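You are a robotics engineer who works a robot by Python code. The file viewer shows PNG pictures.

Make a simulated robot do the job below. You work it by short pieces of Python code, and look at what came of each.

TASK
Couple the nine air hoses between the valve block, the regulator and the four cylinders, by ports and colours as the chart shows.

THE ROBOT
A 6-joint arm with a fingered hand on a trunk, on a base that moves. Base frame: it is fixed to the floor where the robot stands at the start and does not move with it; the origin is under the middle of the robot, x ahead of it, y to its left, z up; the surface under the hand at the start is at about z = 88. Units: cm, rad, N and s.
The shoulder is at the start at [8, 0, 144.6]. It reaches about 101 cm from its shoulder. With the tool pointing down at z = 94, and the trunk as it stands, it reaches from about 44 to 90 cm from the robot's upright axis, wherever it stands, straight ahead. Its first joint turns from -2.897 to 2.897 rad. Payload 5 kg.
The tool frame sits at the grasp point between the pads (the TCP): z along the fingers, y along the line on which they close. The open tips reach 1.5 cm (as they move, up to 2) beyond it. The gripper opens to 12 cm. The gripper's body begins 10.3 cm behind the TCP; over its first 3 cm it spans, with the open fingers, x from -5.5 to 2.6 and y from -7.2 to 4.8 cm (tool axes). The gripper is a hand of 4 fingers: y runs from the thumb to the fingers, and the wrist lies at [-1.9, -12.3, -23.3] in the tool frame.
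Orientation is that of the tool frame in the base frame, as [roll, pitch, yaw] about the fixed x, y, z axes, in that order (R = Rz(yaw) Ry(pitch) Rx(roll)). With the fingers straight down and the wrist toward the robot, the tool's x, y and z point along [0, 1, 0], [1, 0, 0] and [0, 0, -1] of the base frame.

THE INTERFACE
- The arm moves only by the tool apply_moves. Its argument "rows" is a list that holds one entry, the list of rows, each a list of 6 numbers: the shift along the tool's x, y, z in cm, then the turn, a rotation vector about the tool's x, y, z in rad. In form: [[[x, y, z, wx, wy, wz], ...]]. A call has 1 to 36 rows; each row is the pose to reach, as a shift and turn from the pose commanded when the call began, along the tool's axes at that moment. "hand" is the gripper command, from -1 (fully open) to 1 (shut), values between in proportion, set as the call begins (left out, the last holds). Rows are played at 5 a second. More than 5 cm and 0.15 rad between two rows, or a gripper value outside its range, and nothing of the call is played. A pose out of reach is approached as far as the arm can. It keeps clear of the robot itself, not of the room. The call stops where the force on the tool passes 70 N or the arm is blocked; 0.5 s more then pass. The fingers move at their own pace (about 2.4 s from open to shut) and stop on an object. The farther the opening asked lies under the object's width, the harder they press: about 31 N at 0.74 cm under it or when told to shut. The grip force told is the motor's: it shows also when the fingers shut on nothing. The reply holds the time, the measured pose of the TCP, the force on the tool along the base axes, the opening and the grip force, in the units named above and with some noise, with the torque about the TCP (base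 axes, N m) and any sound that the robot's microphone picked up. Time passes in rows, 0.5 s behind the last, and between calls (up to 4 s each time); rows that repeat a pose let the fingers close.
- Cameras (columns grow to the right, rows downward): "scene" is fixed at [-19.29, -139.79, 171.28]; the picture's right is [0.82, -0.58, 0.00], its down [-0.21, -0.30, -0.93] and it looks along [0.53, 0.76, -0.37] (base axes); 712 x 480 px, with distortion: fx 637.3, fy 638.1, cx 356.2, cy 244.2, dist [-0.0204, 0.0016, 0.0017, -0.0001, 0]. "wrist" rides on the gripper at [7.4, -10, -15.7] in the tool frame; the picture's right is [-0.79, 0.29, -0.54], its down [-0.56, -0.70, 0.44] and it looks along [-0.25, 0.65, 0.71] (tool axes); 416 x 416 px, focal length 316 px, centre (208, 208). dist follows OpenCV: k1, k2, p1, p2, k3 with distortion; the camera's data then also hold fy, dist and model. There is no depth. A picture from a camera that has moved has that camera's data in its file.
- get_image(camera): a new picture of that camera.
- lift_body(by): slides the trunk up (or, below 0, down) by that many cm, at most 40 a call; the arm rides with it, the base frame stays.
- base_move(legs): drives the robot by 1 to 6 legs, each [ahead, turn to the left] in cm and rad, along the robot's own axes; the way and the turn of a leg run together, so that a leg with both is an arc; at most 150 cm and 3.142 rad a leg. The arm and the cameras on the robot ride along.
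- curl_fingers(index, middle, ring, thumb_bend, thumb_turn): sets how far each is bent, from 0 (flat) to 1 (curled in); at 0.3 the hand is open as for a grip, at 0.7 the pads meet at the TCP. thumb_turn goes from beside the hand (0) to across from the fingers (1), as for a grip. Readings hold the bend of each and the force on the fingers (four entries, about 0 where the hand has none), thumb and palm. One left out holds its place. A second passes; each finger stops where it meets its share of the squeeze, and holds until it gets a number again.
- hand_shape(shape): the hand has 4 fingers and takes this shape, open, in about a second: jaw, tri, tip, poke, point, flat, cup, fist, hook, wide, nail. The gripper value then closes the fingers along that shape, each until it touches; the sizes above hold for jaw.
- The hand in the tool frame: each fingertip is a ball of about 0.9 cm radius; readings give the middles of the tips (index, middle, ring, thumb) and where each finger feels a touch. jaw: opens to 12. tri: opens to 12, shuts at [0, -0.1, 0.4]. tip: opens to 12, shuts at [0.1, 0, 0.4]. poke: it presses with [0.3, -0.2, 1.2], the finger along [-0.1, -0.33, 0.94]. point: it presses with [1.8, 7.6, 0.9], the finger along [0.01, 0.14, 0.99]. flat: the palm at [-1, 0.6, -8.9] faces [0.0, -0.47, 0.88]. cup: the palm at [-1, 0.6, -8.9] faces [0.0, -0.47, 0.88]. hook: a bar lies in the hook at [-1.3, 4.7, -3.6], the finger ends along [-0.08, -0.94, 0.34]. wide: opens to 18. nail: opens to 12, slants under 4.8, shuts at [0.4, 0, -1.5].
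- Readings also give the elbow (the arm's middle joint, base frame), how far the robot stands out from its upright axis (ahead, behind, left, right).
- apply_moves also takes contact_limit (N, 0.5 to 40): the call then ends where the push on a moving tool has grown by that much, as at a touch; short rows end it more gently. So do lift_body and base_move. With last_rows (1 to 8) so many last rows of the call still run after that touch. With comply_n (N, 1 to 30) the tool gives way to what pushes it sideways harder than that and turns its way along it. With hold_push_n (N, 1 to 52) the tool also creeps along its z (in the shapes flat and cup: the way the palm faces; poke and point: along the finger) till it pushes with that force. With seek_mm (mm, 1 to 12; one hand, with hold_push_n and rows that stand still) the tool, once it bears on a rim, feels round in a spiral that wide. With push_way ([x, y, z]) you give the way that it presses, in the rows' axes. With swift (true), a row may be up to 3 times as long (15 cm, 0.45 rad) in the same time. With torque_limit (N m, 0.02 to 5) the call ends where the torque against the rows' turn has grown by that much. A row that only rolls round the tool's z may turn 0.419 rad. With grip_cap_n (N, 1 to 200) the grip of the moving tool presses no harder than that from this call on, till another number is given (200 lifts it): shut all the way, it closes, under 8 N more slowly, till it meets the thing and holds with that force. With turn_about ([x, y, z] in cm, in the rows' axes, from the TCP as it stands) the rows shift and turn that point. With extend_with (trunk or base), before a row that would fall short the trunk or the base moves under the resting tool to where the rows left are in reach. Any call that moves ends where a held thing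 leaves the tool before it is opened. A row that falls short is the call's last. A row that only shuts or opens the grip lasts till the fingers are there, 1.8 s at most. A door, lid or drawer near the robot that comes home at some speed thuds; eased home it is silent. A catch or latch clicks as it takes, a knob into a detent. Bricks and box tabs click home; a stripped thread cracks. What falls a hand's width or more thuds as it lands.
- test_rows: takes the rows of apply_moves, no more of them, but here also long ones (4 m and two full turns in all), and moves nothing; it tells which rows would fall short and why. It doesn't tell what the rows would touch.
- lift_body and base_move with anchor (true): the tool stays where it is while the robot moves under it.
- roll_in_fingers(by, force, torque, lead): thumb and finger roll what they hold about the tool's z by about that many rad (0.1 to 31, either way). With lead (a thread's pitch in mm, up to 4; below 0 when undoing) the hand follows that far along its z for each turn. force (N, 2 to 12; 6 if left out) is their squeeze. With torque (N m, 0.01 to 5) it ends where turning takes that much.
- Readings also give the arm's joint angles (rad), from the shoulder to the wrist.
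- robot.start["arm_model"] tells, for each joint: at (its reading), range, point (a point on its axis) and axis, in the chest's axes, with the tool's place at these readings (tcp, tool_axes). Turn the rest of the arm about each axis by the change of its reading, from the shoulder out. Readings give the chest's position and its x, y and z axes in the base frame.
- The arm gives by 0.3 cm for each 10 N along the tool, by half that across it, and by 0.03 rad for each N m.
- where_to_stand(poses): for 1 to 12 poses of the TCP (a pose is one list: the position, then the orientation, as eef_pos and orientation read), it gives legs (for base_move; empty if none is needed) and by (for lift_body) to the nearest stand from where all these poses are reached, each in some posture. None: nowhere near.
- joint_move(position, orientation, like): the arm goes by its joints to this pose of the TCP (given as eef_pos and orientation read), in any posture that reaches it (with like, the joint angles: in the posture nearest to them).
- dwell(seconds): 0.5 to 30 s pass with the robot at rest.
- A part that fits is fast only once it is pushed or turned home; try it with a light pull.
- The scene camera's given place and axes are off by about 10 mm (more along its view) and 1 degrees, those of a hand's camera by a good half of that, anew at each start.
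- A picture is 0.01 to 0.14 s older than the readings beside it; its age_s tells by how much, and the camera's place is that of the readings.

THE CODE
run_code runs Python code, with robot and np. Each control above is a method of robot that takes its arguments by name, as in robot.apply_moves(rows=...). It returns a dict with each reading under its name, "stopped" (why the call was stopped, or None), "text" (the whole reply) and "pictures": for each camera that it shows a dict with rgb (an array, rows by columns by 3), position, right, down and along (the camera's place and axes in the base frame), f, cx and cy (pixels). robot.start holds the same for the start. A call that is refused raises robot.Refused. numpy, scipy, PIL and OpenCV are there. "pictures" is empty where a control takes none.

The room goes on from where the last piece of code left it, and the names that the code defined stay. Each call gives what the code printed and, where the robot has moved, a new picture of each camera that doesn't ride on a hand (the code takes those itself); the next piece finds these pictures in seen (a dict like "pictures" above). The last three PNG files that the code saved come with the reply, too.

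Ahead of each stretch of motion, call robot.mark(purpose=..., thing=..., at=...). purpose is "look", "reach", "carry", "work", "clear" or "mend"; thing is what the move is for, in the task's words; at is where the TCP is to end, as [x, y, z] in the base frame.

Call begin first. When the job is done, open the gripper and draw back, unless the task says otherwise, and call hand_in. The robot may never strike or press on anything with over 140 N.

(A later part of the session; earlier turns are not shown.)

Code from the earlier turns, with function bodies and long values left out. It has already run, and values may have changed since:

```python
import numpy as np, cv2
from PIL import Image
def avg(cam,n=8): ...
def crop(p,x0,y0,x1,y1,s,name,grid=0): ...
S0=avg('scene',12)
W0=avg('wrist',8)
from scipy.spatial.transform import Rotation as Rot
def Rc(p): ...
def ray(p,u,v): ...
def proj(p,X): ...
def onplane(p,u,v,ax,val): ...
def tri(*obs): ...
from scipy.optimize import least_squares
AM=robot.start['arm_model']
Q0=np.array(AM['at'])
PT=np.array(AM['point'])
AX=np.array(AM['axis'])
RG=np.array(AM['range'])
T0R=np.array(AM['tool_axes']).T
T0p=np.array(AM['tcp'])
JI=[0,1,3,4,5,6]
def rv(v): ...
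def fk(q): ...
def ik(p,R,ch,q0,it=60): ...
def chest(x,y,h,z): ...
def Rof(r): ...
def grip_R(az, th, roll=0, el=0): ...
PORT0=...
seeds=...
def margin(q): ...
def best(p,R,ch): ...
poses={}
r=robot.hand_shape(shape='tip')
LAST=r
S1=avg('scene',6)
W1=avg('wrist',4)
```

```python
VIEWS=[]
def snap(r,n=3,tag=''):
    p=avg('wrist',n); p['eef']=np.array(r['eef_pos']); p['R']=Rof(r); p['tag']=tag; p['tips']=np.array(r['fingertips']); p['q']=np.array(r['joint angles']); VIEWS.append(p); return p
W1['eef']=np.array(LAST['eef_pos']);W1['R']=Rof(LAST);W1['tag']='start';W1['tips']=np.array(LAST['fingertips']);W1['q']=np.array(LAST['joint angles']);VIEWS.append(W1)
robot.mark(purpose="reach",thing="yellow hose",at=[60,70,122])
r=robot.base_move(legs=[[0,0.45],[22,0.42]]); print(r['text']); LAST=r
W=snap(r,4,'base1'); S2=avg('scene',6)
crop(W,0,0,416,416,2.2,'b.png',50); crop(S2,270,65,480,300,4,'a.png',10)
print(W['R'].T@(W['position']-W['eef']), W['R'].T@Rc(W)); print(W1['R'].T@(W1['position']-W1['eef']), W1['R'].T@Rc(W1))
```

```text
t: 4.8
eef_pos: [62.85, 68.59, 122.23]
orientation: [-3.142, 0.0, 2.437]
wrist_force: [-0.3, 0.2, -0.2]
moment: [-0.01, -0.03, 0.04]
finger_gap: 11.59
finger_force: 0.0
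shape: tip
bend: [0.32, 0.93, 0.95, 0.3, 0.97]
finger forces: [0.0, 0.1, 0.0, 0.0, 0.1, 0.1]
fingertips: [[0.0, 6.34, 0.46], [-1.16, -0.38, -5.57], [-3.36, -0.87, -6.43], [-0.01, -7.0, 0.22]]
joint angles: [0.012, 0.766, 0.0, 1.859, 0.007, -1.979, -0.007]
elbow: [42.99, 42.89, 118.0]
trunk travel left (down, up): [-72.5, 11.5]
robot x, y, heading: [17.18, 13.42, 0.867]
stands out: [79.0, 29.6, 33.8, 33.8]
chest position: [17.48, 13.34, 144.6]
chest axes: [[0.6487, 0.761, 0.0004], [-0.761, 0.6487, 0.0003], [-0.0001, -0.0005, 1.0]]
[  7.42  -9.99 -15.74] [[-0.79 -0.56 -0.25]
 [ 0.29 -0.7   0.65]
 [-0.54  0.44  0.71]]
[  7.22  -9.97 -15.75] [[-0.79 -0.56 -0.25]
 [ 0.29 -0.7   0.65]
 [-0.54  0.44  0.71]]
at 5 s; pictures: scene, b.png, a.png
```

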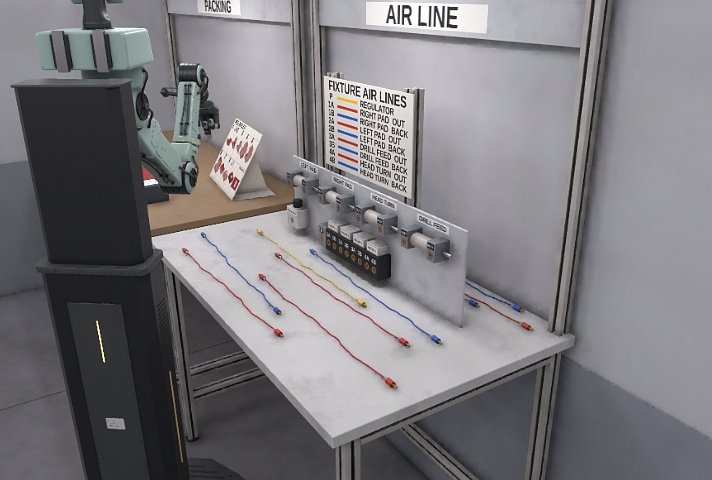

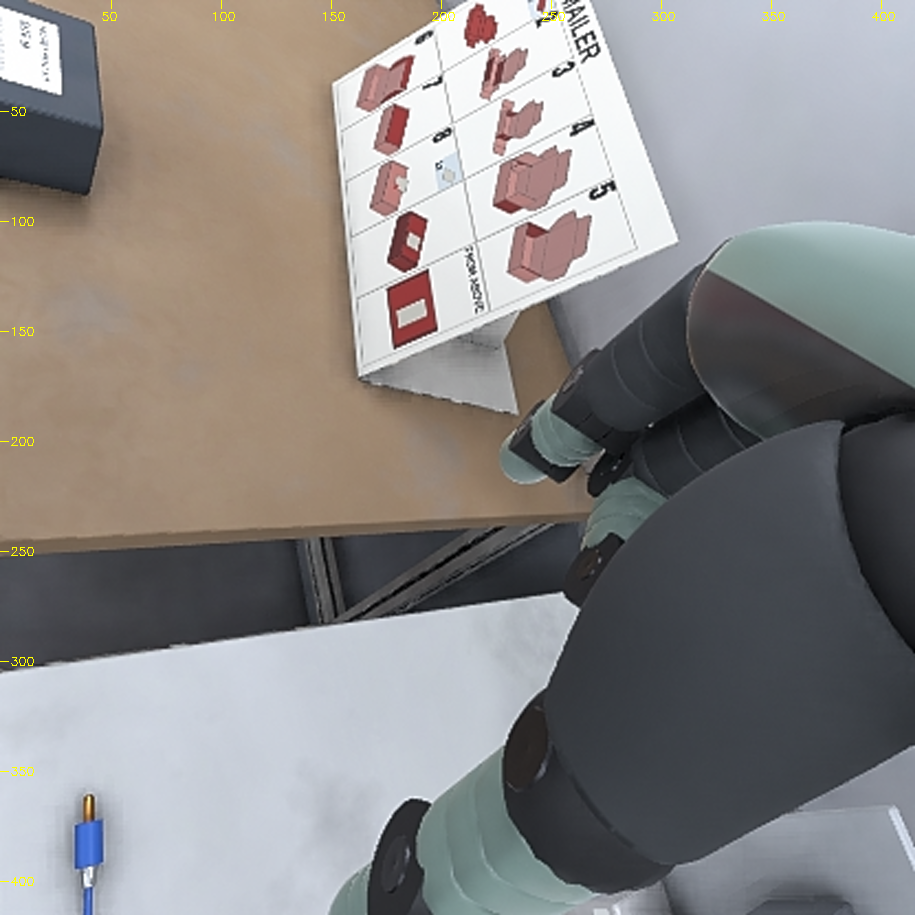

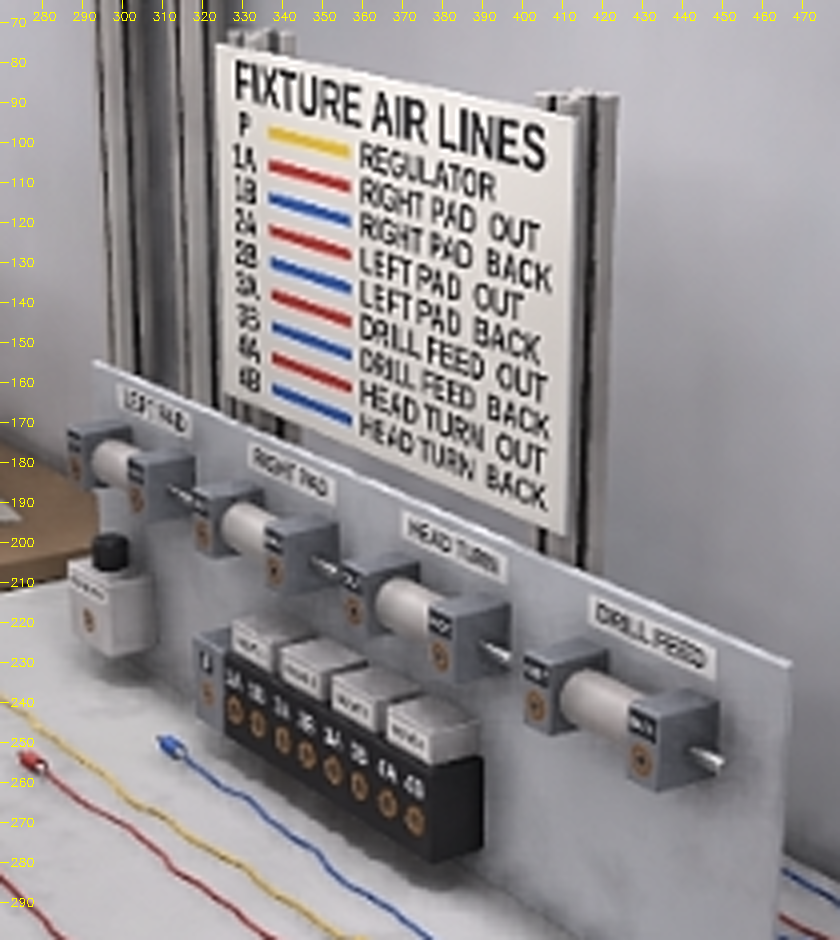

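```python
from scipy.spatial.transform import Slerp
from scipy.ndimage import gaussian_filter1d
PAN=dict(o=np.array([82.6,5.0,0.]),a=-0.04)   # port plane: origin and yaw
def topan(X): return (np.atleast_2d(X)-PAN['o'])@rv([0,0,PAN['a']])
def frompan(X): return np.array(X,float)@rv([0,0,PAN['a']]).T+PAN['o']
BOX={'panel':([6,-40,88],[7.3,48,117.3]),'cyl':([0,-38,106.8],[6.5,47,112.8]),'valve':([0,-11,92.3],[6.5,24.5,102.5]),'reg':([0,39.5,92],[6.5,46.5,104]),'chart':([7,-17,88],[13,36,148]),'table':([-45,-58,80],[32,74,88]),'wall':([29,-62,0],[40,200,250])}
HS=[((7.4,-10,-15.7),2.6,'cam'),((-1.9,-12.3,-23.3),5.8,'wrist'),((-1.6,-7.5,-17),4.3,'hbase'),((-1.5,-2,-12.5),4.2,'palm'),((-1.5,2,-10),3.8,'palm2'),((0.6,-5,-9),2.3,'thumb0'),((0.2,-4.2,-4.5),1.4,'thumb1'),((0.3,4,-4),1.2,'index1'),((-3.5,3,-3.6),1.15,'ringk'),((-3.5,0.5,-4),1.05,'ringd'),((-1.3,3.3,-3),1.15,'midk'),((-3.7,4,-7),1.3,'ring0')]
def clear(p,R,pts=None):
    C=[p+R@np.array(c) for c,_,_ in HS]; rr=[x[1] for x in HS]; nm=[x[2] for x in HS]
    if pts is not None:
        for s in np.linspace(0,1,6): C.append(pts[2]*(1-s)+pts[4]*s); rr.append(6.2 if s<0.3 else 5); nm.append('fore')
    Cp=topan(np.array(C)); out=(99,'','')
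    for b,(lo,hi) in BOX.items():
        d=np.linalg.norm(np.maximum(np.maximum(np.array(lo)-Cp,Cp-np.array(hi)),0),axis=1)-np.array(rr); i=d.argmin()
        if d[i]<out[0]: out=(round(float(d[i]),1),nm[i],b)
    return out
def cur(): return np.array(LAST['eef_pos']),Rof(LAST)
def curch(): return np.array(LAST['chest position']),np.array(LAST['chest axes']).T
def plan(wps,v=4.2,w=0.13,smooth=2.0,start=None,ease=True):
    # waypoints [(p,R)] -> list of poses, corners rounded, eased at both ends
    P=[start or cur()]+[(np.array(a,float),b) for a,b in wps]
    L=[0]
    for (a,A),(b,B) in zip(P[:-1],P[1:]): L.append(L[-1]+max(np.linalg.norm(b-a)/v,Rot.from_matrix(B@A.T).magnitude()/w,1e-3))
    L=np.array(L); N=max(int(L[-1]*20),20); s=np.linspace(0,L[-1],N+1)
    ps=np.array([np.interp(s,L,[x[0][i] for x in P]) for i in range(3)]).T
    qs=Slerp(L,Rot.from_matrix([x[1] for x in P]))(s).as_quat()
    for i in range(1,len(qs)):
        if qs[i]@qs[i-1]<0: qs[i]*=-1
    if len(P)>2 and smooth>0:
        seg=np.diff(L); sg=min(smooth*0.5,seg[0]*0.45,seg[-1]*0.45)*N/L[-1]
        if sg>0.5:
            m=min(int(4*sg)+1,N)
            def sm(A):
                E=np.vstack([2*A[0]-A[m:0:-1],A,2*A[-1]-A[-2:-m-2:-1]]); return gaussian_filter1d(E,sg,axis=0,mode='nearest')[m:-m]
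            ps=sm(ps);qs=sm(qs)
    n=int(np.ceil(L[-1]+(1.2 if ease else 0)-1e-6)); n=max(n,1)
    wt=np.ones(n)
    if ease and n>=3: wt[0]=0.55; wt[-1]=0.35; wt[-2]=0.85 if n>3 else 1
    u=np.cumsum(wt)/wt.sum()*N
    out=[]
    for x in u:
        i=min(int(x),N-1);f=x-i; q=qs[i]*(1-f)+qs[i+1]*f
        out.append((ps[i]*(1-f)+ps[i+1]*f,Rot.from_quat(q/np.linalg.norm(q)).as_matrix()))
    out[-1]=P[-1]
    return out
def torows(poses,ref=None):
    p0,R0=ref or cur()
    return [[*map(float,R0.T@(p-p0)),*map(float,Rot.from_matrix(R0.T@R).as_rotvec())] for p,R in poses]
def check(poses,ch=None,q=None,verbose=True):
    ch=ch or curch(); q=np.array(LAST['joint angles']) if q is None else q; worst=(99,);mm=(9,);me=0;mj=0
    for i,(p,R) in enumerate(poses):
        q2,e,pts=ik(p,R,ch,q); mj=max(mj,np.abs(q2-q).max()); q=q2; me=max(me,e); c=clear(p,R,pts)
        if c[0]<worst[0]: worst=c+(i,)
        m=min((round(min(q[j]-RG[j,0],RG[j,1]-q[j]),2),j,i) for j in JI)
        if m[0]<mm[0]: mm=m
    if verbose: print(f'check n={len(poses)} ikerr={me:.3f} jointmargin={mm} maxstep={mj:.2f} clear={worst} q={q}')
    return me<0.01,worst,q
LOG=[]
def brief(r): print('t',r['t'],'pos',r['eef_pos'],'F',r['wrist_force'],'M',r['moment'],'gap',r['finger_gap'],'grip',r['finger_force'],'chestz',r['chest position'][2],'stopped:',r['stopped'],'|',' ; '.join(l for l in r['text'].split('\n') if l.split(':')[0] not in KNOWN))
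KNOWN={'t','eef_pos','orientation','wrist_force','moment','finger_gap','finger_force','shape','bend','finger forces','fingertips','joint angles','elbow','trunk travel left (down, up)','robot x, y, heading','stands out','chest position','chest axes'}
def play(poses,quiet=False,**kw):
    global LAST
    while poses:
        n=len(poses); k=n if n<=36 else int(np.ceil(n/np.ceil(n/36)))
        r=robot.apply_moves(rows=[torows(poses[:k])],**kw); LAST=r; LOG.append({a:b for a,b in r.items() if a!='pictures'}); poses=poses[k:]
        if not quiet or r['stopped']: brief(r)
        if r['stopped']: break
    return r
def go(wps,v=4.2,w=0.13,smooth=2.0,force=False,minclear=0.0,**kw):
    ps=plan(wps,v,w,smooth); ok,worst,q=check(ps)
    if not force and (not ok or worst[0]<minclear): raise RuntimeError('plan refused')
    return play(ps,**kw)
def handval(gap): return float(np.clip(1-2*gap/11.6,-1,1))
print('b1a',onplane(W,40.5,383,2,88.9))
Rg=grip_R(88,30); pg=np.array([75.5,58,89.])
robot.mark(purpose="reach",thing="yellow hose",at=list(pg-17*Rg[:,2]))
r=go([(pg-17*Rg[:,2],Rg)],hand=handval(5.0)); print(r['fingertips'])
W=snap(r,4,'y17'); crop(W,0,0,416,416,2.4,'b.png',50)
print(W['R'].T@(W['position']-W['eef']))
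```

```text
b1a [57.85 65.51 88.9 ]
check n=10 ikerr=0.000 jointmargin=(np.float64(0.05), 5, 0) maxstep=0.08 clear=(3.3, 'palm2', 'cyl', 9) q=[ 0.46  0.24  0.    1.96  0.1  -1.4   0.65]
t 7.2 pos [75.05, 49.44, 103.6] F [0.4, -0.2, 0.2] M [0.04, -0.01, 0.0] gap 5.25 grip 0.1 chestz 144.6 stopped: None | joints allow a turn about the tool's z of: [1.047, -2.443]
[[0.0, 3.42, 0.5], [-1.18, -0.37, -5.4], [-3.37, -0.87, -6.51], [-0.03, -3.55, 0.39]]
[  7.38 -10.21 -15.87]
at 7 s; pictures: scene, b.png
```

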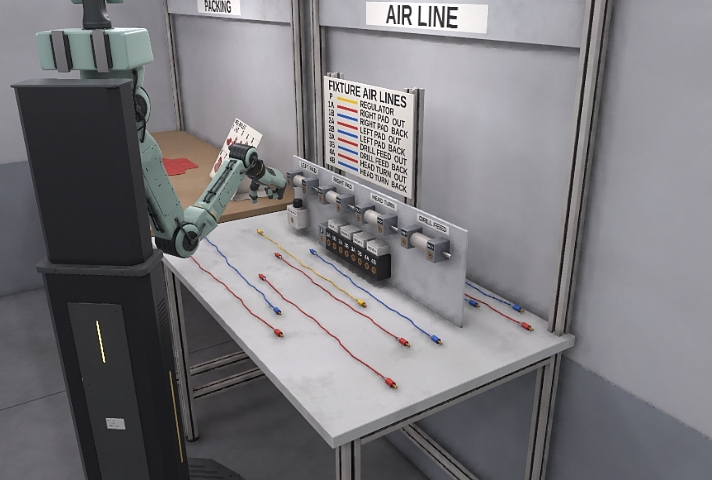

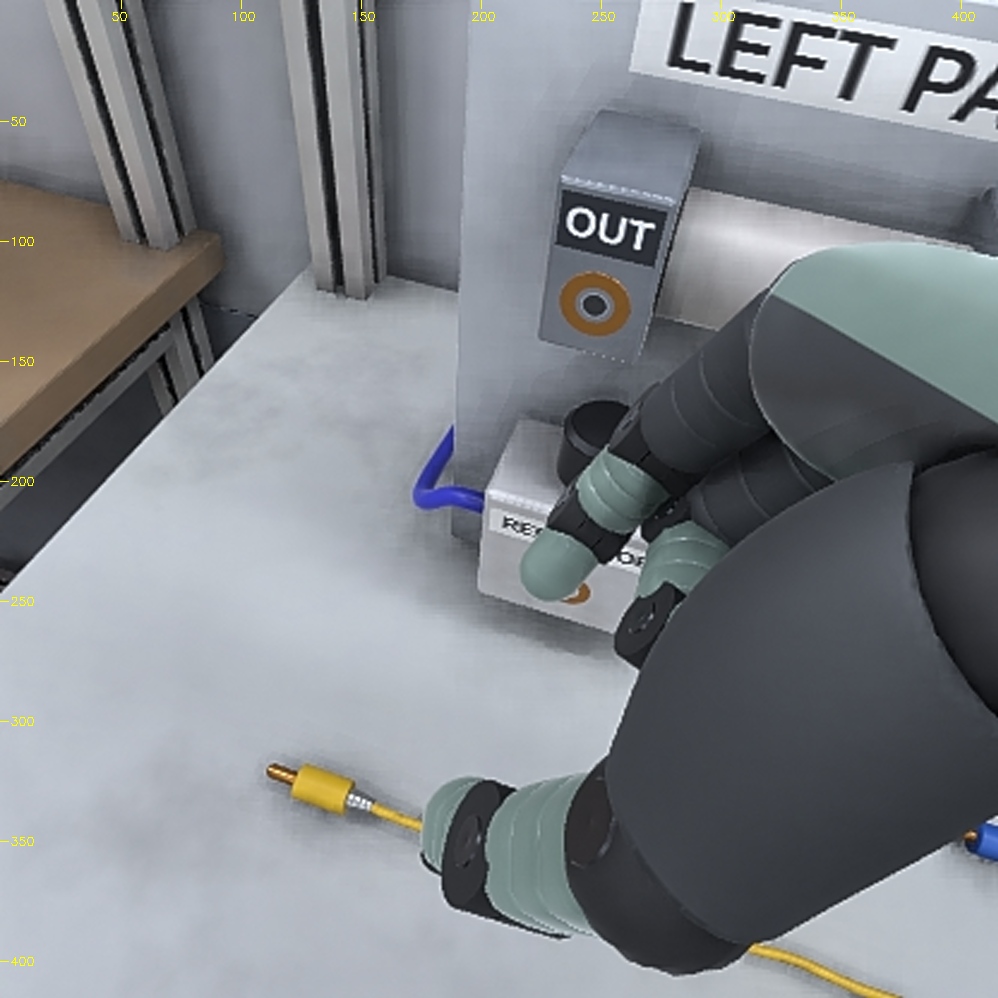

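```python
Wa=W
print('sleeve',onplane(W,134.3,328,2,88.9),'tip',onplane(W,111,321,2,88.9),'ferr',onplane(W,154,334.5,2,88.9))
c=onplane(W,134.3,328,2,88.9)
pg=np.array([c[0],c[1],89.]); 
robot.mark(purpose="reach",thing="yellow hose",at=list(pg))
r=go([(pg-7*Rg[:,2],Rg)])
W=snap(r,4,'y7'); crop(W,0,0,416,416,2.4,'b.png',50); crop(Wa,100,305,170,350,14,'a.png',10)
print(W['R'].T@(W['position']-W['eef']))
u,v=proj(W,c)[0].astype(int); crop(W,u-45,v-30,u+45,v+30,12,'c.png',10)
```

```text
sleeve [75.16 56.11 88.9 ] tip [75.15 58.63 88.9 ] ferr [75.11 54.   88.9 ]
check n=4 ikerr=0.000 jointmargin=(np.float64(0.64), 3, 0) maxstep=0.09 clear=(3.5, 'palm2', 'cyl', 0) q=[ 0.39  0.19  0.    1.76  0.06 -1.14  0.68]
t 8.4 pos [75.33, 52.76, 95.11] F [-0.1, -0.2, 0.3] M [-0.01, 0.01, 0.02] gap 5.25 grip 0.1 chestz 144.56 stopped: None | joints allow a turn about the tool's z of: [1.571, -3.316]
[  7.21 -10.18 -15.8 ]
at 8 s; pictures: scene, b.png, a.png, c.png
```

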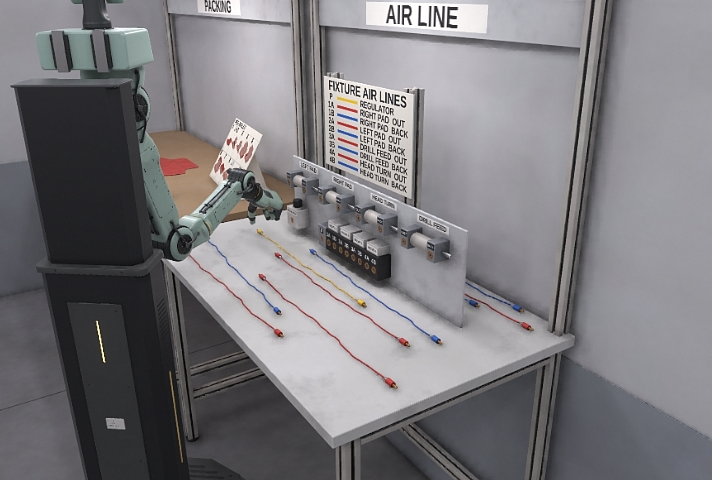

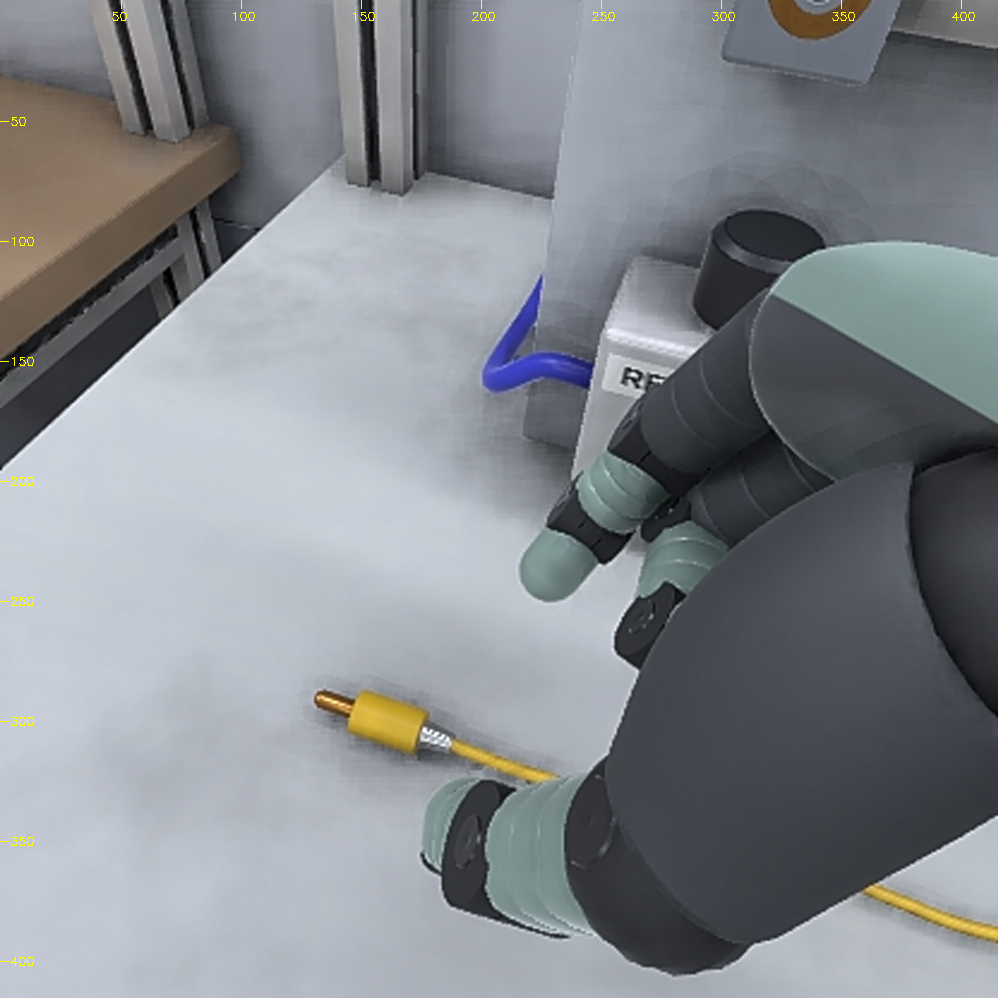

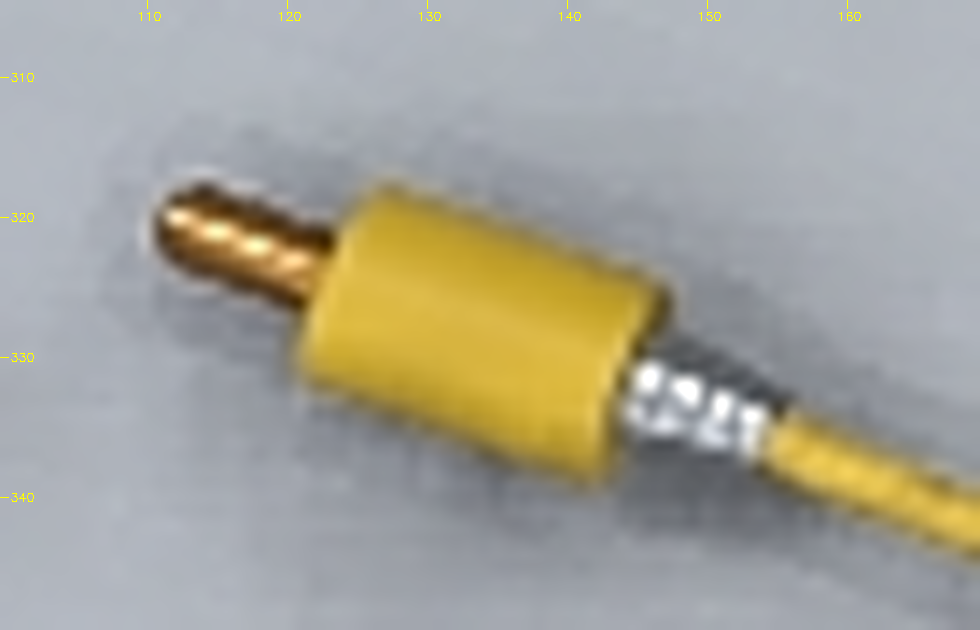

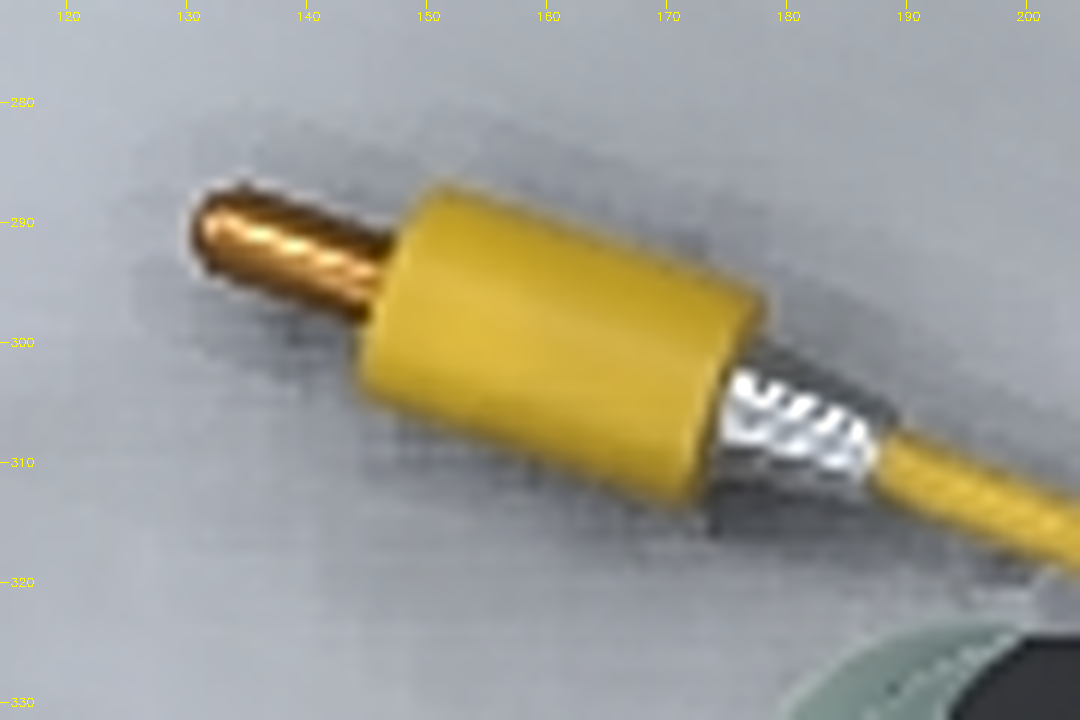

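```python
from scipy.ndimage import map_coordinates
from scipy.spatial import ConvexHull
CAMT=np.array([7.4,-10.,-15.7])
for v in VIEWS: print(v['tag'],np.round((v['R'].T@Rc(v)).ravel(),4).tolist(), v['R'].T@(v['position']-v['eef']))
crop(W,205,205,260,260,14,'a.png',10); crop(W,165,310,220,380,12,'c.png',10); crop(W1,215,180,270,235,14,'b.png',10)
print(W['tips'],W1['tips'])
```

```text
start [-0.7904, -0.5581, -0.2527, 0.2863, -0.7012, 0.6529, -0.5416, 0.4437, 0.7141] [  7.22  -9.97 -15.75]
base1 [-0.791, -0.5569, -0.2535, 0.2855, -0.7023, 0.6522, -0.5412, 0.4434, 0.7145] [  7.42  -9.99 -15.74]
y17 [-0.7882, -0.5607, -0.2539, 0.2884, -0.7009, 0.6523, -0.5437, 0.4409, 0.7141] [  7.38 -10.21 -15.87]
y7 [-0.7892, -0.5596, -0.2527, 0.2873, -0.7002, 0.6536, -0.5427, 0.4432, 0.7134] [  7.21 -10.18 -15.8 ]
[[ 0.    3.42  0.5 ]
 [-1.18 -0.37 -5.4 ]
 [-3.37 -0.87 -6.51]
 [-0.03 -3.55  0.39]] [[ 0.    6.34  0.46]
 [-1.18 -0.42 -4.99]
 [-3.23 -0.89 -6.31]
 [-0.01 -7.    0.22]]
at 8 s; pictures: a.png, c.png, b.png
```

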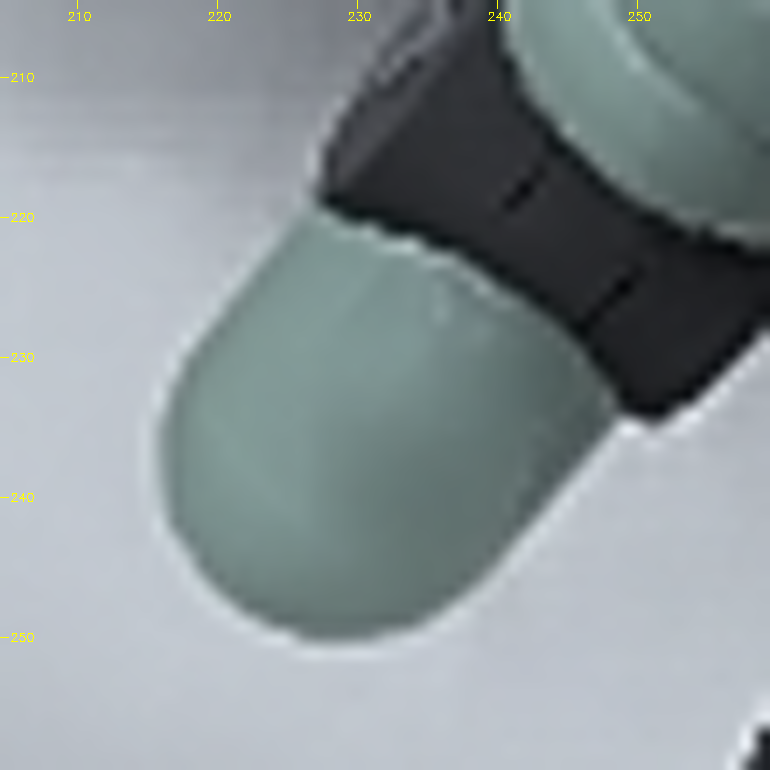

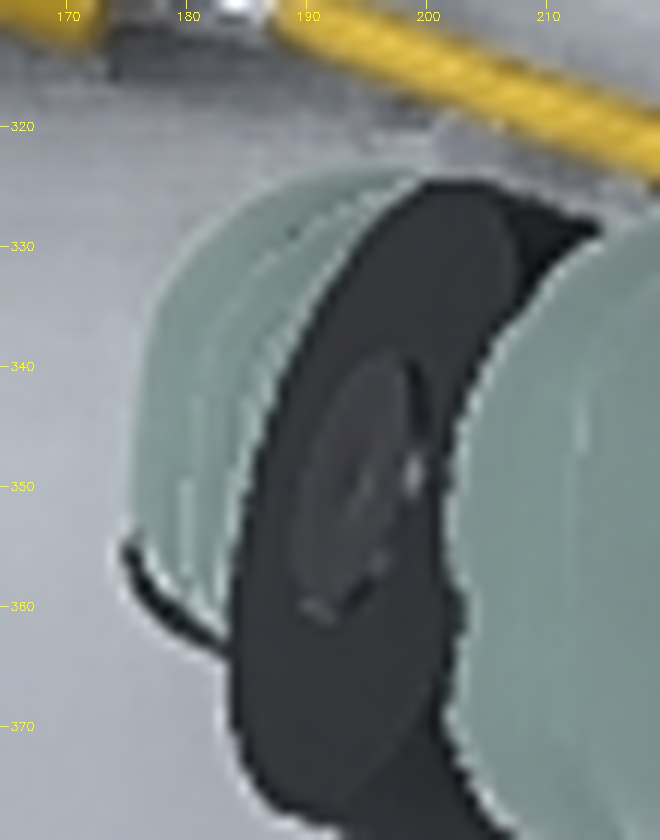

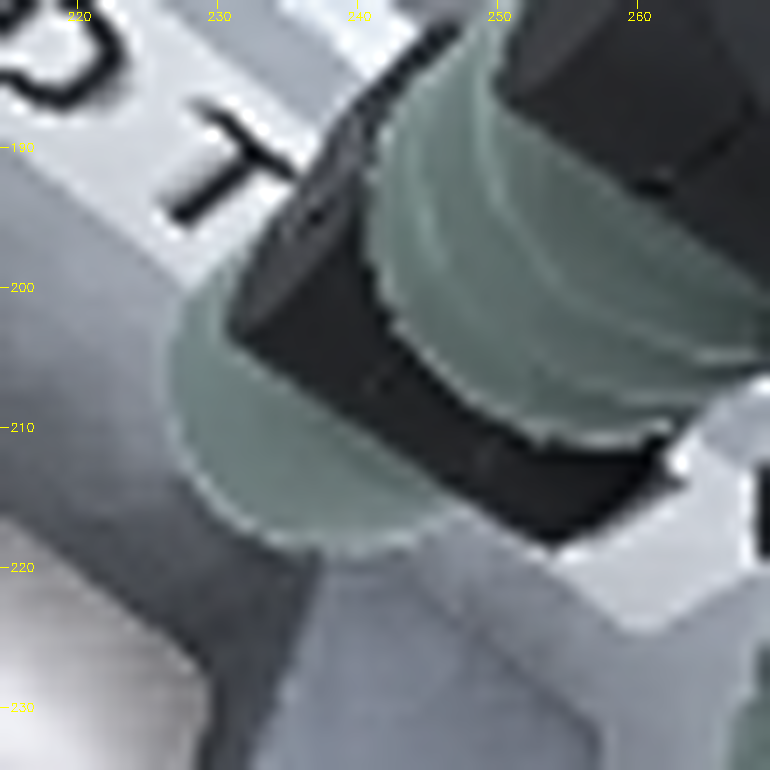

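```python
from scipy.linalg import polar
RN=polar(np.mean([v['R'].T@Rc(v) for v in VIEWS],0))[0]; TN=np.array([7.38,-10.03,-15.74])
CAL=np.zeros(6)   # camera correction in its own axes: shift, rotvec
def cc(p,cal=None):
    cal=CAL if cal is None else cal
    R=Rc(p); R2=R@rv(cal[3:]); q=dict(p); q['position']=np.array(p['position'])+R@cal[:3]; q['right'],q['down'],q['along']=R2.T; return q
def toolcam(cal=None):
    return cc(dict(position=TN,right=RN[:,0],down=RN[:,1],along=RN[:,2],f=315.8,cx=208.,cy=208.),cal)
def toolpose(p):  # tool pose as the camera's own given pose implies
    R=Rc(p)@RN.T; return np.array(p['position'])-R@TN,R
def pj(p,X):
    q=(np.atleast_2d(X)-p['position'])@Rc(p); return q[:,:2]/q[:,2:]*p['f']+[p['cx']-0.5,p['cy']-0.5]
def wray(p,u,v): return ray(p,u+0.5,v+0.5)
def wplane(p,u,v,ax,val): return onplane(p,u+0.5,v+0.5,ax,val)
TIPOBS=[((0,3.42,0.5),(228.5,237.6),0.5),((0,6.34,0.46),(238.1,207.1),0.6),((-0.03,-3.55,0.39),(191.8,340.6),2.0)]
def res(cal):
    c=toolcam(cal); return np.r_[np.concatenate([(pj(c,X)[0]-uv)/s for X,uv,s in TIPOBS]),cal[:3]/0.4,cal[3:]/0.007]
o=least_squares(res,np.zeros(6)); CAL=o.x; print(CAL*[1,1,1,57.3,57.3,57.3],o.fun)
PL=dict(r=0.7,L=2.2,rn=0.3,Ln=1.4)
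ang=np.linspace(0,2*np.pi,28,endpoint=False)
def basis(n):
    a=np.cross(n,[0.13,0.21,1.]); a/=np.linalg.norm(a); return a,np.cross(n,a)
def hull_sd(uv,px):
    h=ConvexHull(uv); return (px@h.equations[:,:2].T+h.equations[:,2]).max(1)
def plugpts(c,n,PL):
    a,b=basis(n); circ=np.outer(np.cos(ang),a)+np.outer(np.sin(ang),b)
    sl=np.vstack([c+n*s*PL['L']/2+circ*PL['r'] for s in(-1,1)])
    e=c+n*(PL['L']/2+PL['Ln']-PL['rn'])
    ni=np.vstack([c+n*PL['L']/2+circ*PL['rn']]+[e+n*PL['rn']*np.sin(t)+circ*PL['rn']*np.cos(t) for t in(0,0.5,0.95,1.35)])
    return sl,ni
def satmask(p):
    im=p['rgb']; mx=im.max(2);mn=im.min(2); s=(mx-mn)/(mx+12)
    return np.clip((s-0.16)/0.42,0,1)
def fitplug(p,par2pose,x0,cam=None,excl=None,prior=None,pl=None,backcut=True,stages=(2.5,1.0,0.6),mask=None):
    cam=cam or cc(p); m=satmask(p) if mask is None else mask; x=np.array(x0,float)
    for sg in stages:
        c,n=par2pose(x)[:2]; P_=(par2pose(x)[2] if len(par2pose(x))>2 else PL)
        sl,ni=plugpts(c,n,P_); uv=pj(cam,np.vstack([sl,ni])); lo=np.clip(uv.min(0)-5-2*sg,0,415).astype(int); hi=np.clip(uv.max(0)+6+2*sg,0,415).astype(int)
        U,V=np.meshgrid(np.arange(lo[0],hi[0]+1),np.arange(lo[1],hi[1]+1)); px=np.c_[U.ravel(),V.ravel()].astype(float)
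        sd=np.minimum(hull_sd(pj(cam,sl),px),hull_sd(pj(cam,ni),px)); keep=sd<3+2*sg
        a,b=basis(n); circ=np.outer(np.cos(ang),a)+np.outer(np.sin(ang),b)
        fe=np.vstack([c-n*(P_['L']/2)+circ*0.45,c-n*(P_['L']/2+3)+circ*0.5]); keep&=hull_sd(pj(cam,fe),px)>0.5
        if excl is not None: keep&=~excl[V.ravel(),U.ravel()]
        mm=cv2.GaussianBlur(m,(0,0),sg) if sg>0.7 else m
        px=px[keep]; y=mm[V.ravel(),U.ravel()][keep]
        def f(x):
            t=par2pose(x); sl,ni=plugpts(t[0],t[1],t[2] if len(t)>2 else PL)
            sd=np.minimum(hull_sd(pj(cam,sl),px),hull_sd(pj(cam,ni),px))
            r=1/(1+np.exp(np.clip(sd/(0.55*max(sg,0.7)),-30,30)))-y
            return r if prior is None else np.r_[r,prior(x)]
        o=least_squares(f,x,diff_step=None,x_scale=0.1,max_nfev=25,loss='soft_l1',f_scale=0.4); x=o.x
    return x,float(np.sqrt(np.mean(o.fun**2)))
def drawplug(p,cam,c,n,name,s=10,half=45,extra=None,P_=None):
    sl,ni=plugpts(c,n,P_ or PL); u,v=pj(cam,c+0.5*n)[0].astype(int); x0=max(u-half,0);y0=max(v-half,0)
    im=cv2.resize(np.clip(p['rgb'][y0:v+half,x0:u+half],0,255).astype(np.uint8),None,fx=s,fy=s,interpolation=cv2.INTER_CUBIC)
    for X in(sl,ni):
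        uv=pj(cam,X); h=uv[ConvexHull(uv).vertices]; cv2.polylines(im,[((h-[x0,y0]+0.5)*s).astype(np.int32)],True,(0,255,0),1)
    for X in (extra if extra is not None else []):
        cv2.drawMarker(im,tuple(((pj(cam,X)[0]-[x0,y0]+0.5)*s).astype(int).tolist()),(255,0,255),cv2.MARKER_CROSS,12,1)
    if name: Image.fromarray(im).save(name)
    return im
def nvec(az,el=0): return np.array([np.cos(az)*np.cos(el),np.sin(az)*np.cos(el),np.sin(el)])
ims=[];ob=[]
for v,uv in((Wa,(134.3,328)),(W,(161,300))):
    c0=wplane(cc(v),*uv,2,88.7)
    pp=lambda x:(np.array([x[0],x[1],88.7]),nvec(x[2]),dict(r=x[3],L=x[4],rn=x[5],Ln=x[6]))
    x,e=fitplug(v,pp,[c0[0],c0[1],1.57,0.7,2.2,0.3,1.4]); print(x,np.degrees(x[2]),e)
    ims.append(drawplug(v,cc(v),*pp(x)[:2],None,s=7,P_=pp(x)[2])); ob.append((cc(v),*(pj(cc(v),pp(x)[0])[0]+0.5)))
print(tri(*ob)); Image.fromarray(np.hstack(ims)).save('a.png')
print(toolpose(W)[0],W['eef'])
```

```text
[-0.37 -0.14  0.98  0.01 -0.37 -0.18] [-1.07  0.31  0.33  0.08  2.32 -1.25 -0.92 -0.36  2.44  0.02 -0.92 -0.44]
[75.52 56.58  1.53  0.69  2.13  0.26  1.39] 87.54044314354459 0.0835699192932384
[75.7  56.58  1.53  0.7   2.17  0.26  1.43] 87.51849657924161 0.07519558397705065
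(array([75.12, 56.29, 90.  ]), [0.03, 0.03])
[75.2  52.59 95.09] [75.33 52.76 95.11]
at 8 s; pictures: a.png
```

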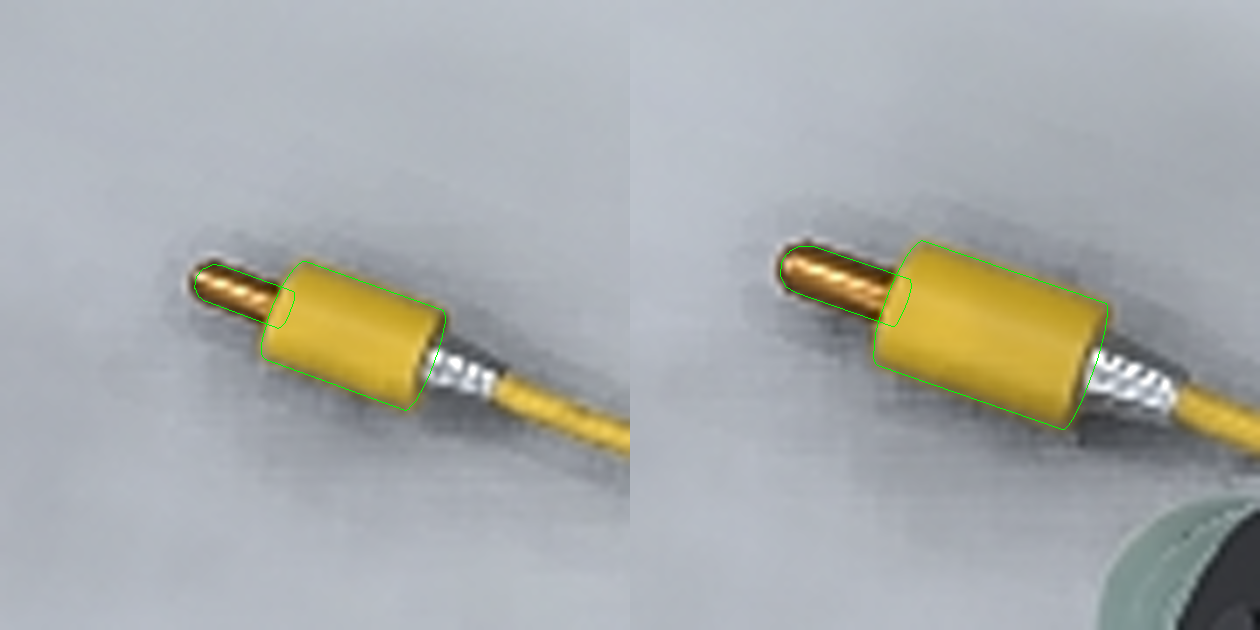

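```python
PL=dict(r=0.7,L=2.2,rn=0.28,Ln=1.42)
TIPZ=0.45
Rg=grip_R(87.5,30); n=nvec(np.radians(87.5))
pin=np.array([75.35,56.4,91.0])-0.15*n
r=go([(pin-TIPZ*Rg[:,2],Rg)],v=2.5,hand=handval(3.2)); print(r['fingertips'])
Wb=W; W=snap(r,4,'y2'); 
pp=lambda x:(np.array([x[0],x[1],88.7]),nvec(x[2]))
x,e=fitplug(W,pp,[75.7,56.58,1.53]); print(x,e, toolpose(W)[0])
drawplug(W,cc(W),*pp(x),'a.png',s=7,half=75,extra=[toolpose(W)[0]+toolpose(W)[1]@t for t in W['tips'][[0,3]]])
```

```text
check n=4 ikerr=0.000 jointmargin=(np.float64(0.84), 3, 0) maxstep=0.05 clear=(3.4, 'palm2', 'reg', 0) q=[ 0.33  0.21  0.    1.62  0.01 -1.02  0.76]
t 9.6 pos [75.13, 56.01, 91.51] F [-0.3, 0.0, -1.0] M [0.0, 0.01, -0.01] gap 3.0 grip 0.0 chestz 144.56 stopped: None | joints allow a turn about the tool's z of: [2.618, -2.443]
[[0.24, 1.72, 0.29], [-1.12, -0.43, -5.71], [-3.29, -0.82, -6.73], [0.13, -1.74, 0.17]]
[75.82 56.55  1.55] 0.27474994417305815 [75.12 56.   91.59]
at 10 s; pictures: scene, a.png
```

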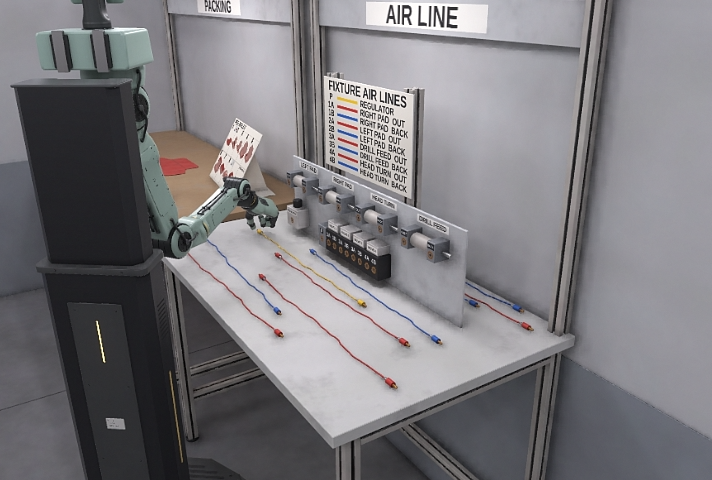

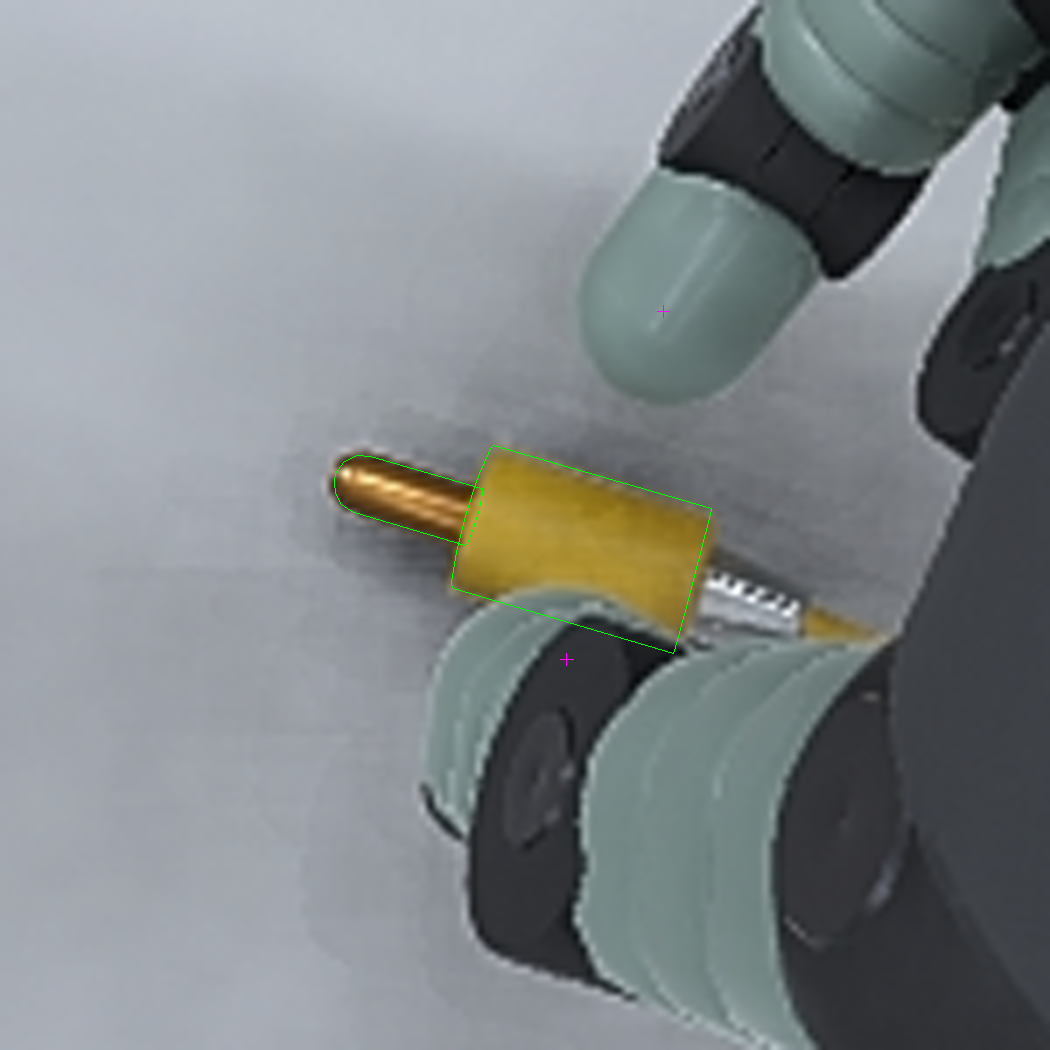

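```python
print(LAST['text'])
p=avg('wrist',3); crop(p,110,220,270,380,6,'a.png',10)
t=robot.test_rows(rows=[[[0,0,0.5,0,0,0]]]); print({k:v for k,v in t.items() if k!='pictures'})
print([m for m in dir(robot) if not m.startswith('_')])
```

```text
t: 9.6
eef_pos: [75.13, 56.01, 91.51]
orientation: [-3.141, -0.519, 1.526]
wrist_force: [-0.3, 0.0, -1.0]
moment: [0.0, 0.01, -0.01]
finger_gap: 3.0
finger_force: 0.0
shape: tip
bend: [0.65, 0.94, 0.96, 0.61, 1.0]
finger forces: [0.0, 0.0, 0.1, 0.0, 0.0, 0.1]
fingertips: [[0.24, 1.72, 0.29], [-1.12, -0.43, -5.71], [-3.29, -0.82, -6.73], [0.13, -1.74, 0.17]]
joint angles: [0.323, 0.215, 0.0, 1.623, -0.002, -1.031, 0.764]
elbow: [33.13, 26.1, 105.76]
joints allow a turn about the tool's z of: [2.618, -2.443]
trunk travel left (down, up): [-72.5, 11.5]
robot x, y, heading: [17.18, 13.42, 0.867]
stands out: [72.9, 29.6, 33.8, 33.8]
chest position: [17.53, 13.55, 144.56]
chest axes: [[0.6486, 0.7611, 0.0], [-0.7611, 0.6486, 0.0], [0.0, 0.0, 1.0]]
{'stopped': None, 'text': 'every row is in reach\nfingertips at the last pose, as now bent (base frame): [[76.9, 56.6, 90.9], [74.6, 52.5, 95.5], [74.1, 50.1, 95.2], [73.4, 56.6, 91.0]]', 'every row is in reach': '', 'fingertips at the last pose, as now bent (base frame)': [[76.9, 56.6, 90.9], [74.6, 52.5, 95.5], [74.1, 50.1, 95.2], [73.4, 56.6, 91.0]]}
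['Refused', 'start']
at 10 s; pictures: scene, a.png
```

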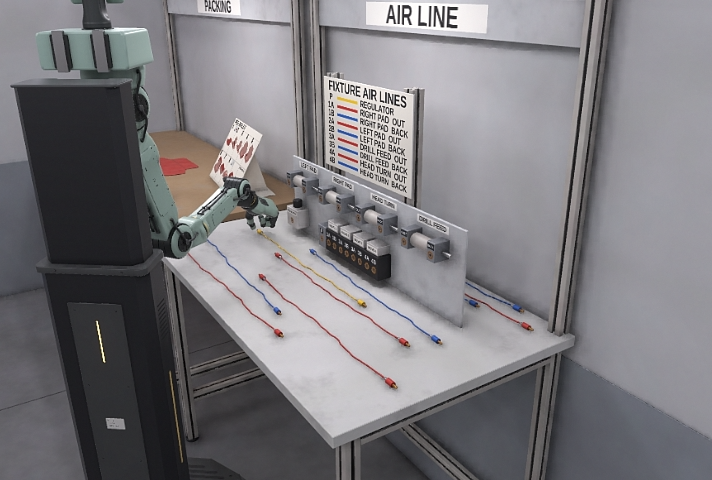

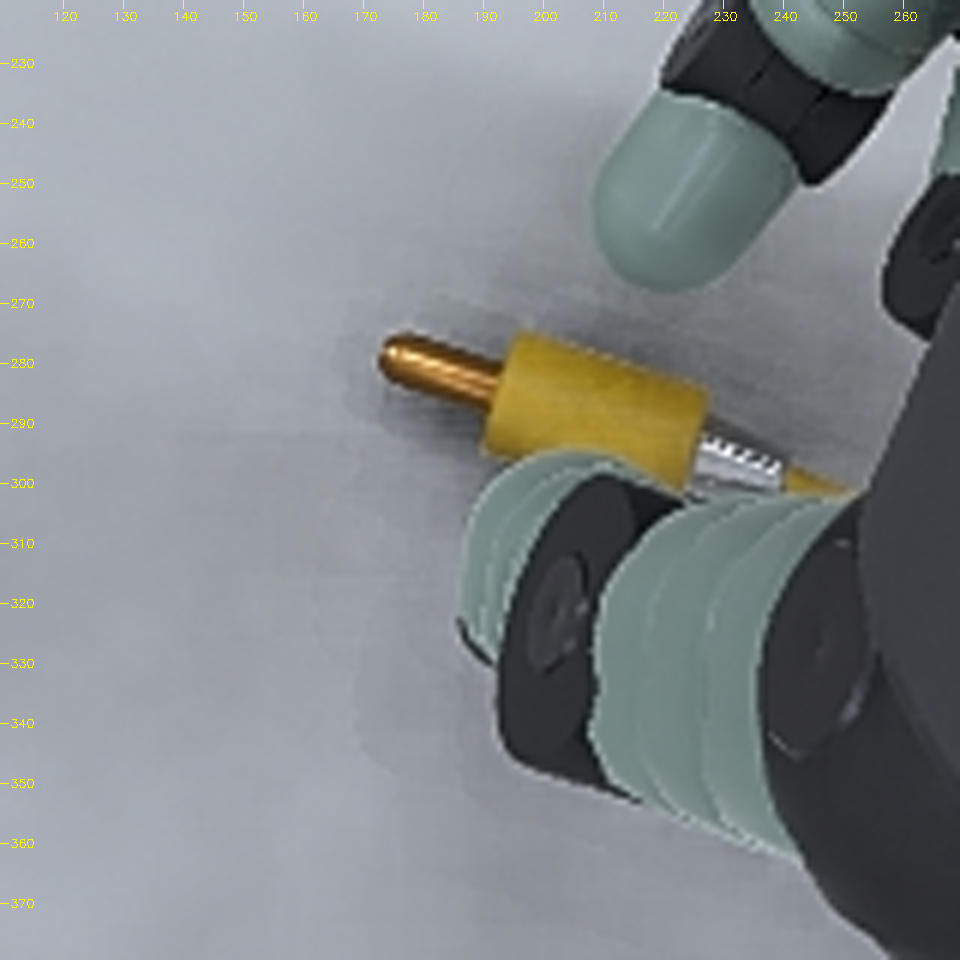

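```python
p,R=cur()
tg=np.array([75.25,56.0,89.4])
ps=[(p+(tg-p)*[1,1,0]+[0,0,-dz],Rg) for dz in (0.1,0.3,0.6,0.9,1.15,1.4,1.65,1.9,2.15,2.4)]
r=play(ps,hand=handval(4.0),contact_limit=3); print(r['fingertips'],r['finger forces'])
W=snap(r,4,'ytouch'); print(toolpose(W)[0], [toolpose(W)[0]+toolpose(W)[1]@t for t in W['tips'][[0,3]]])
crop(W,130,200,290,360,6,'a.png',10)
```

```text
t 12.2 pos [75.33, 55.94, 89.65] F [1.2, 0.2, 0.6] M [-0.03, 0.04, -0.04] gap 4.12 grip 0.1 chestz 144.56 stopped: stopped in row 10: the force on the tool changed by as much as was asked; the commanded pose now lies on the row's line, as far along as the tool got | touch: [-, -, -, [-0.7, -3.29, 1.46]] ; joints allow a turn about the tool's z of: [2.443, -2.269] ; stopped in row 10: the force on the tool changed by as much as was asked; the commanded pose now lies on the row's line, as far along as the tool got
[[-0.01, 2.96, 0.53], [-1.04, -0.45, -5.49], [-3.28, -0.81, -6.46], [-0.02, -3.16, 0.44]] [0.0, 0.0, 0.0, 0.1, 0.6, 0.0]
[75.29 55.93 89.52] [array([78.26, 56.06, 89.08]), array([72.15, 56.28, 89.12])]
at 12 s; pictures: scene, a.png
```

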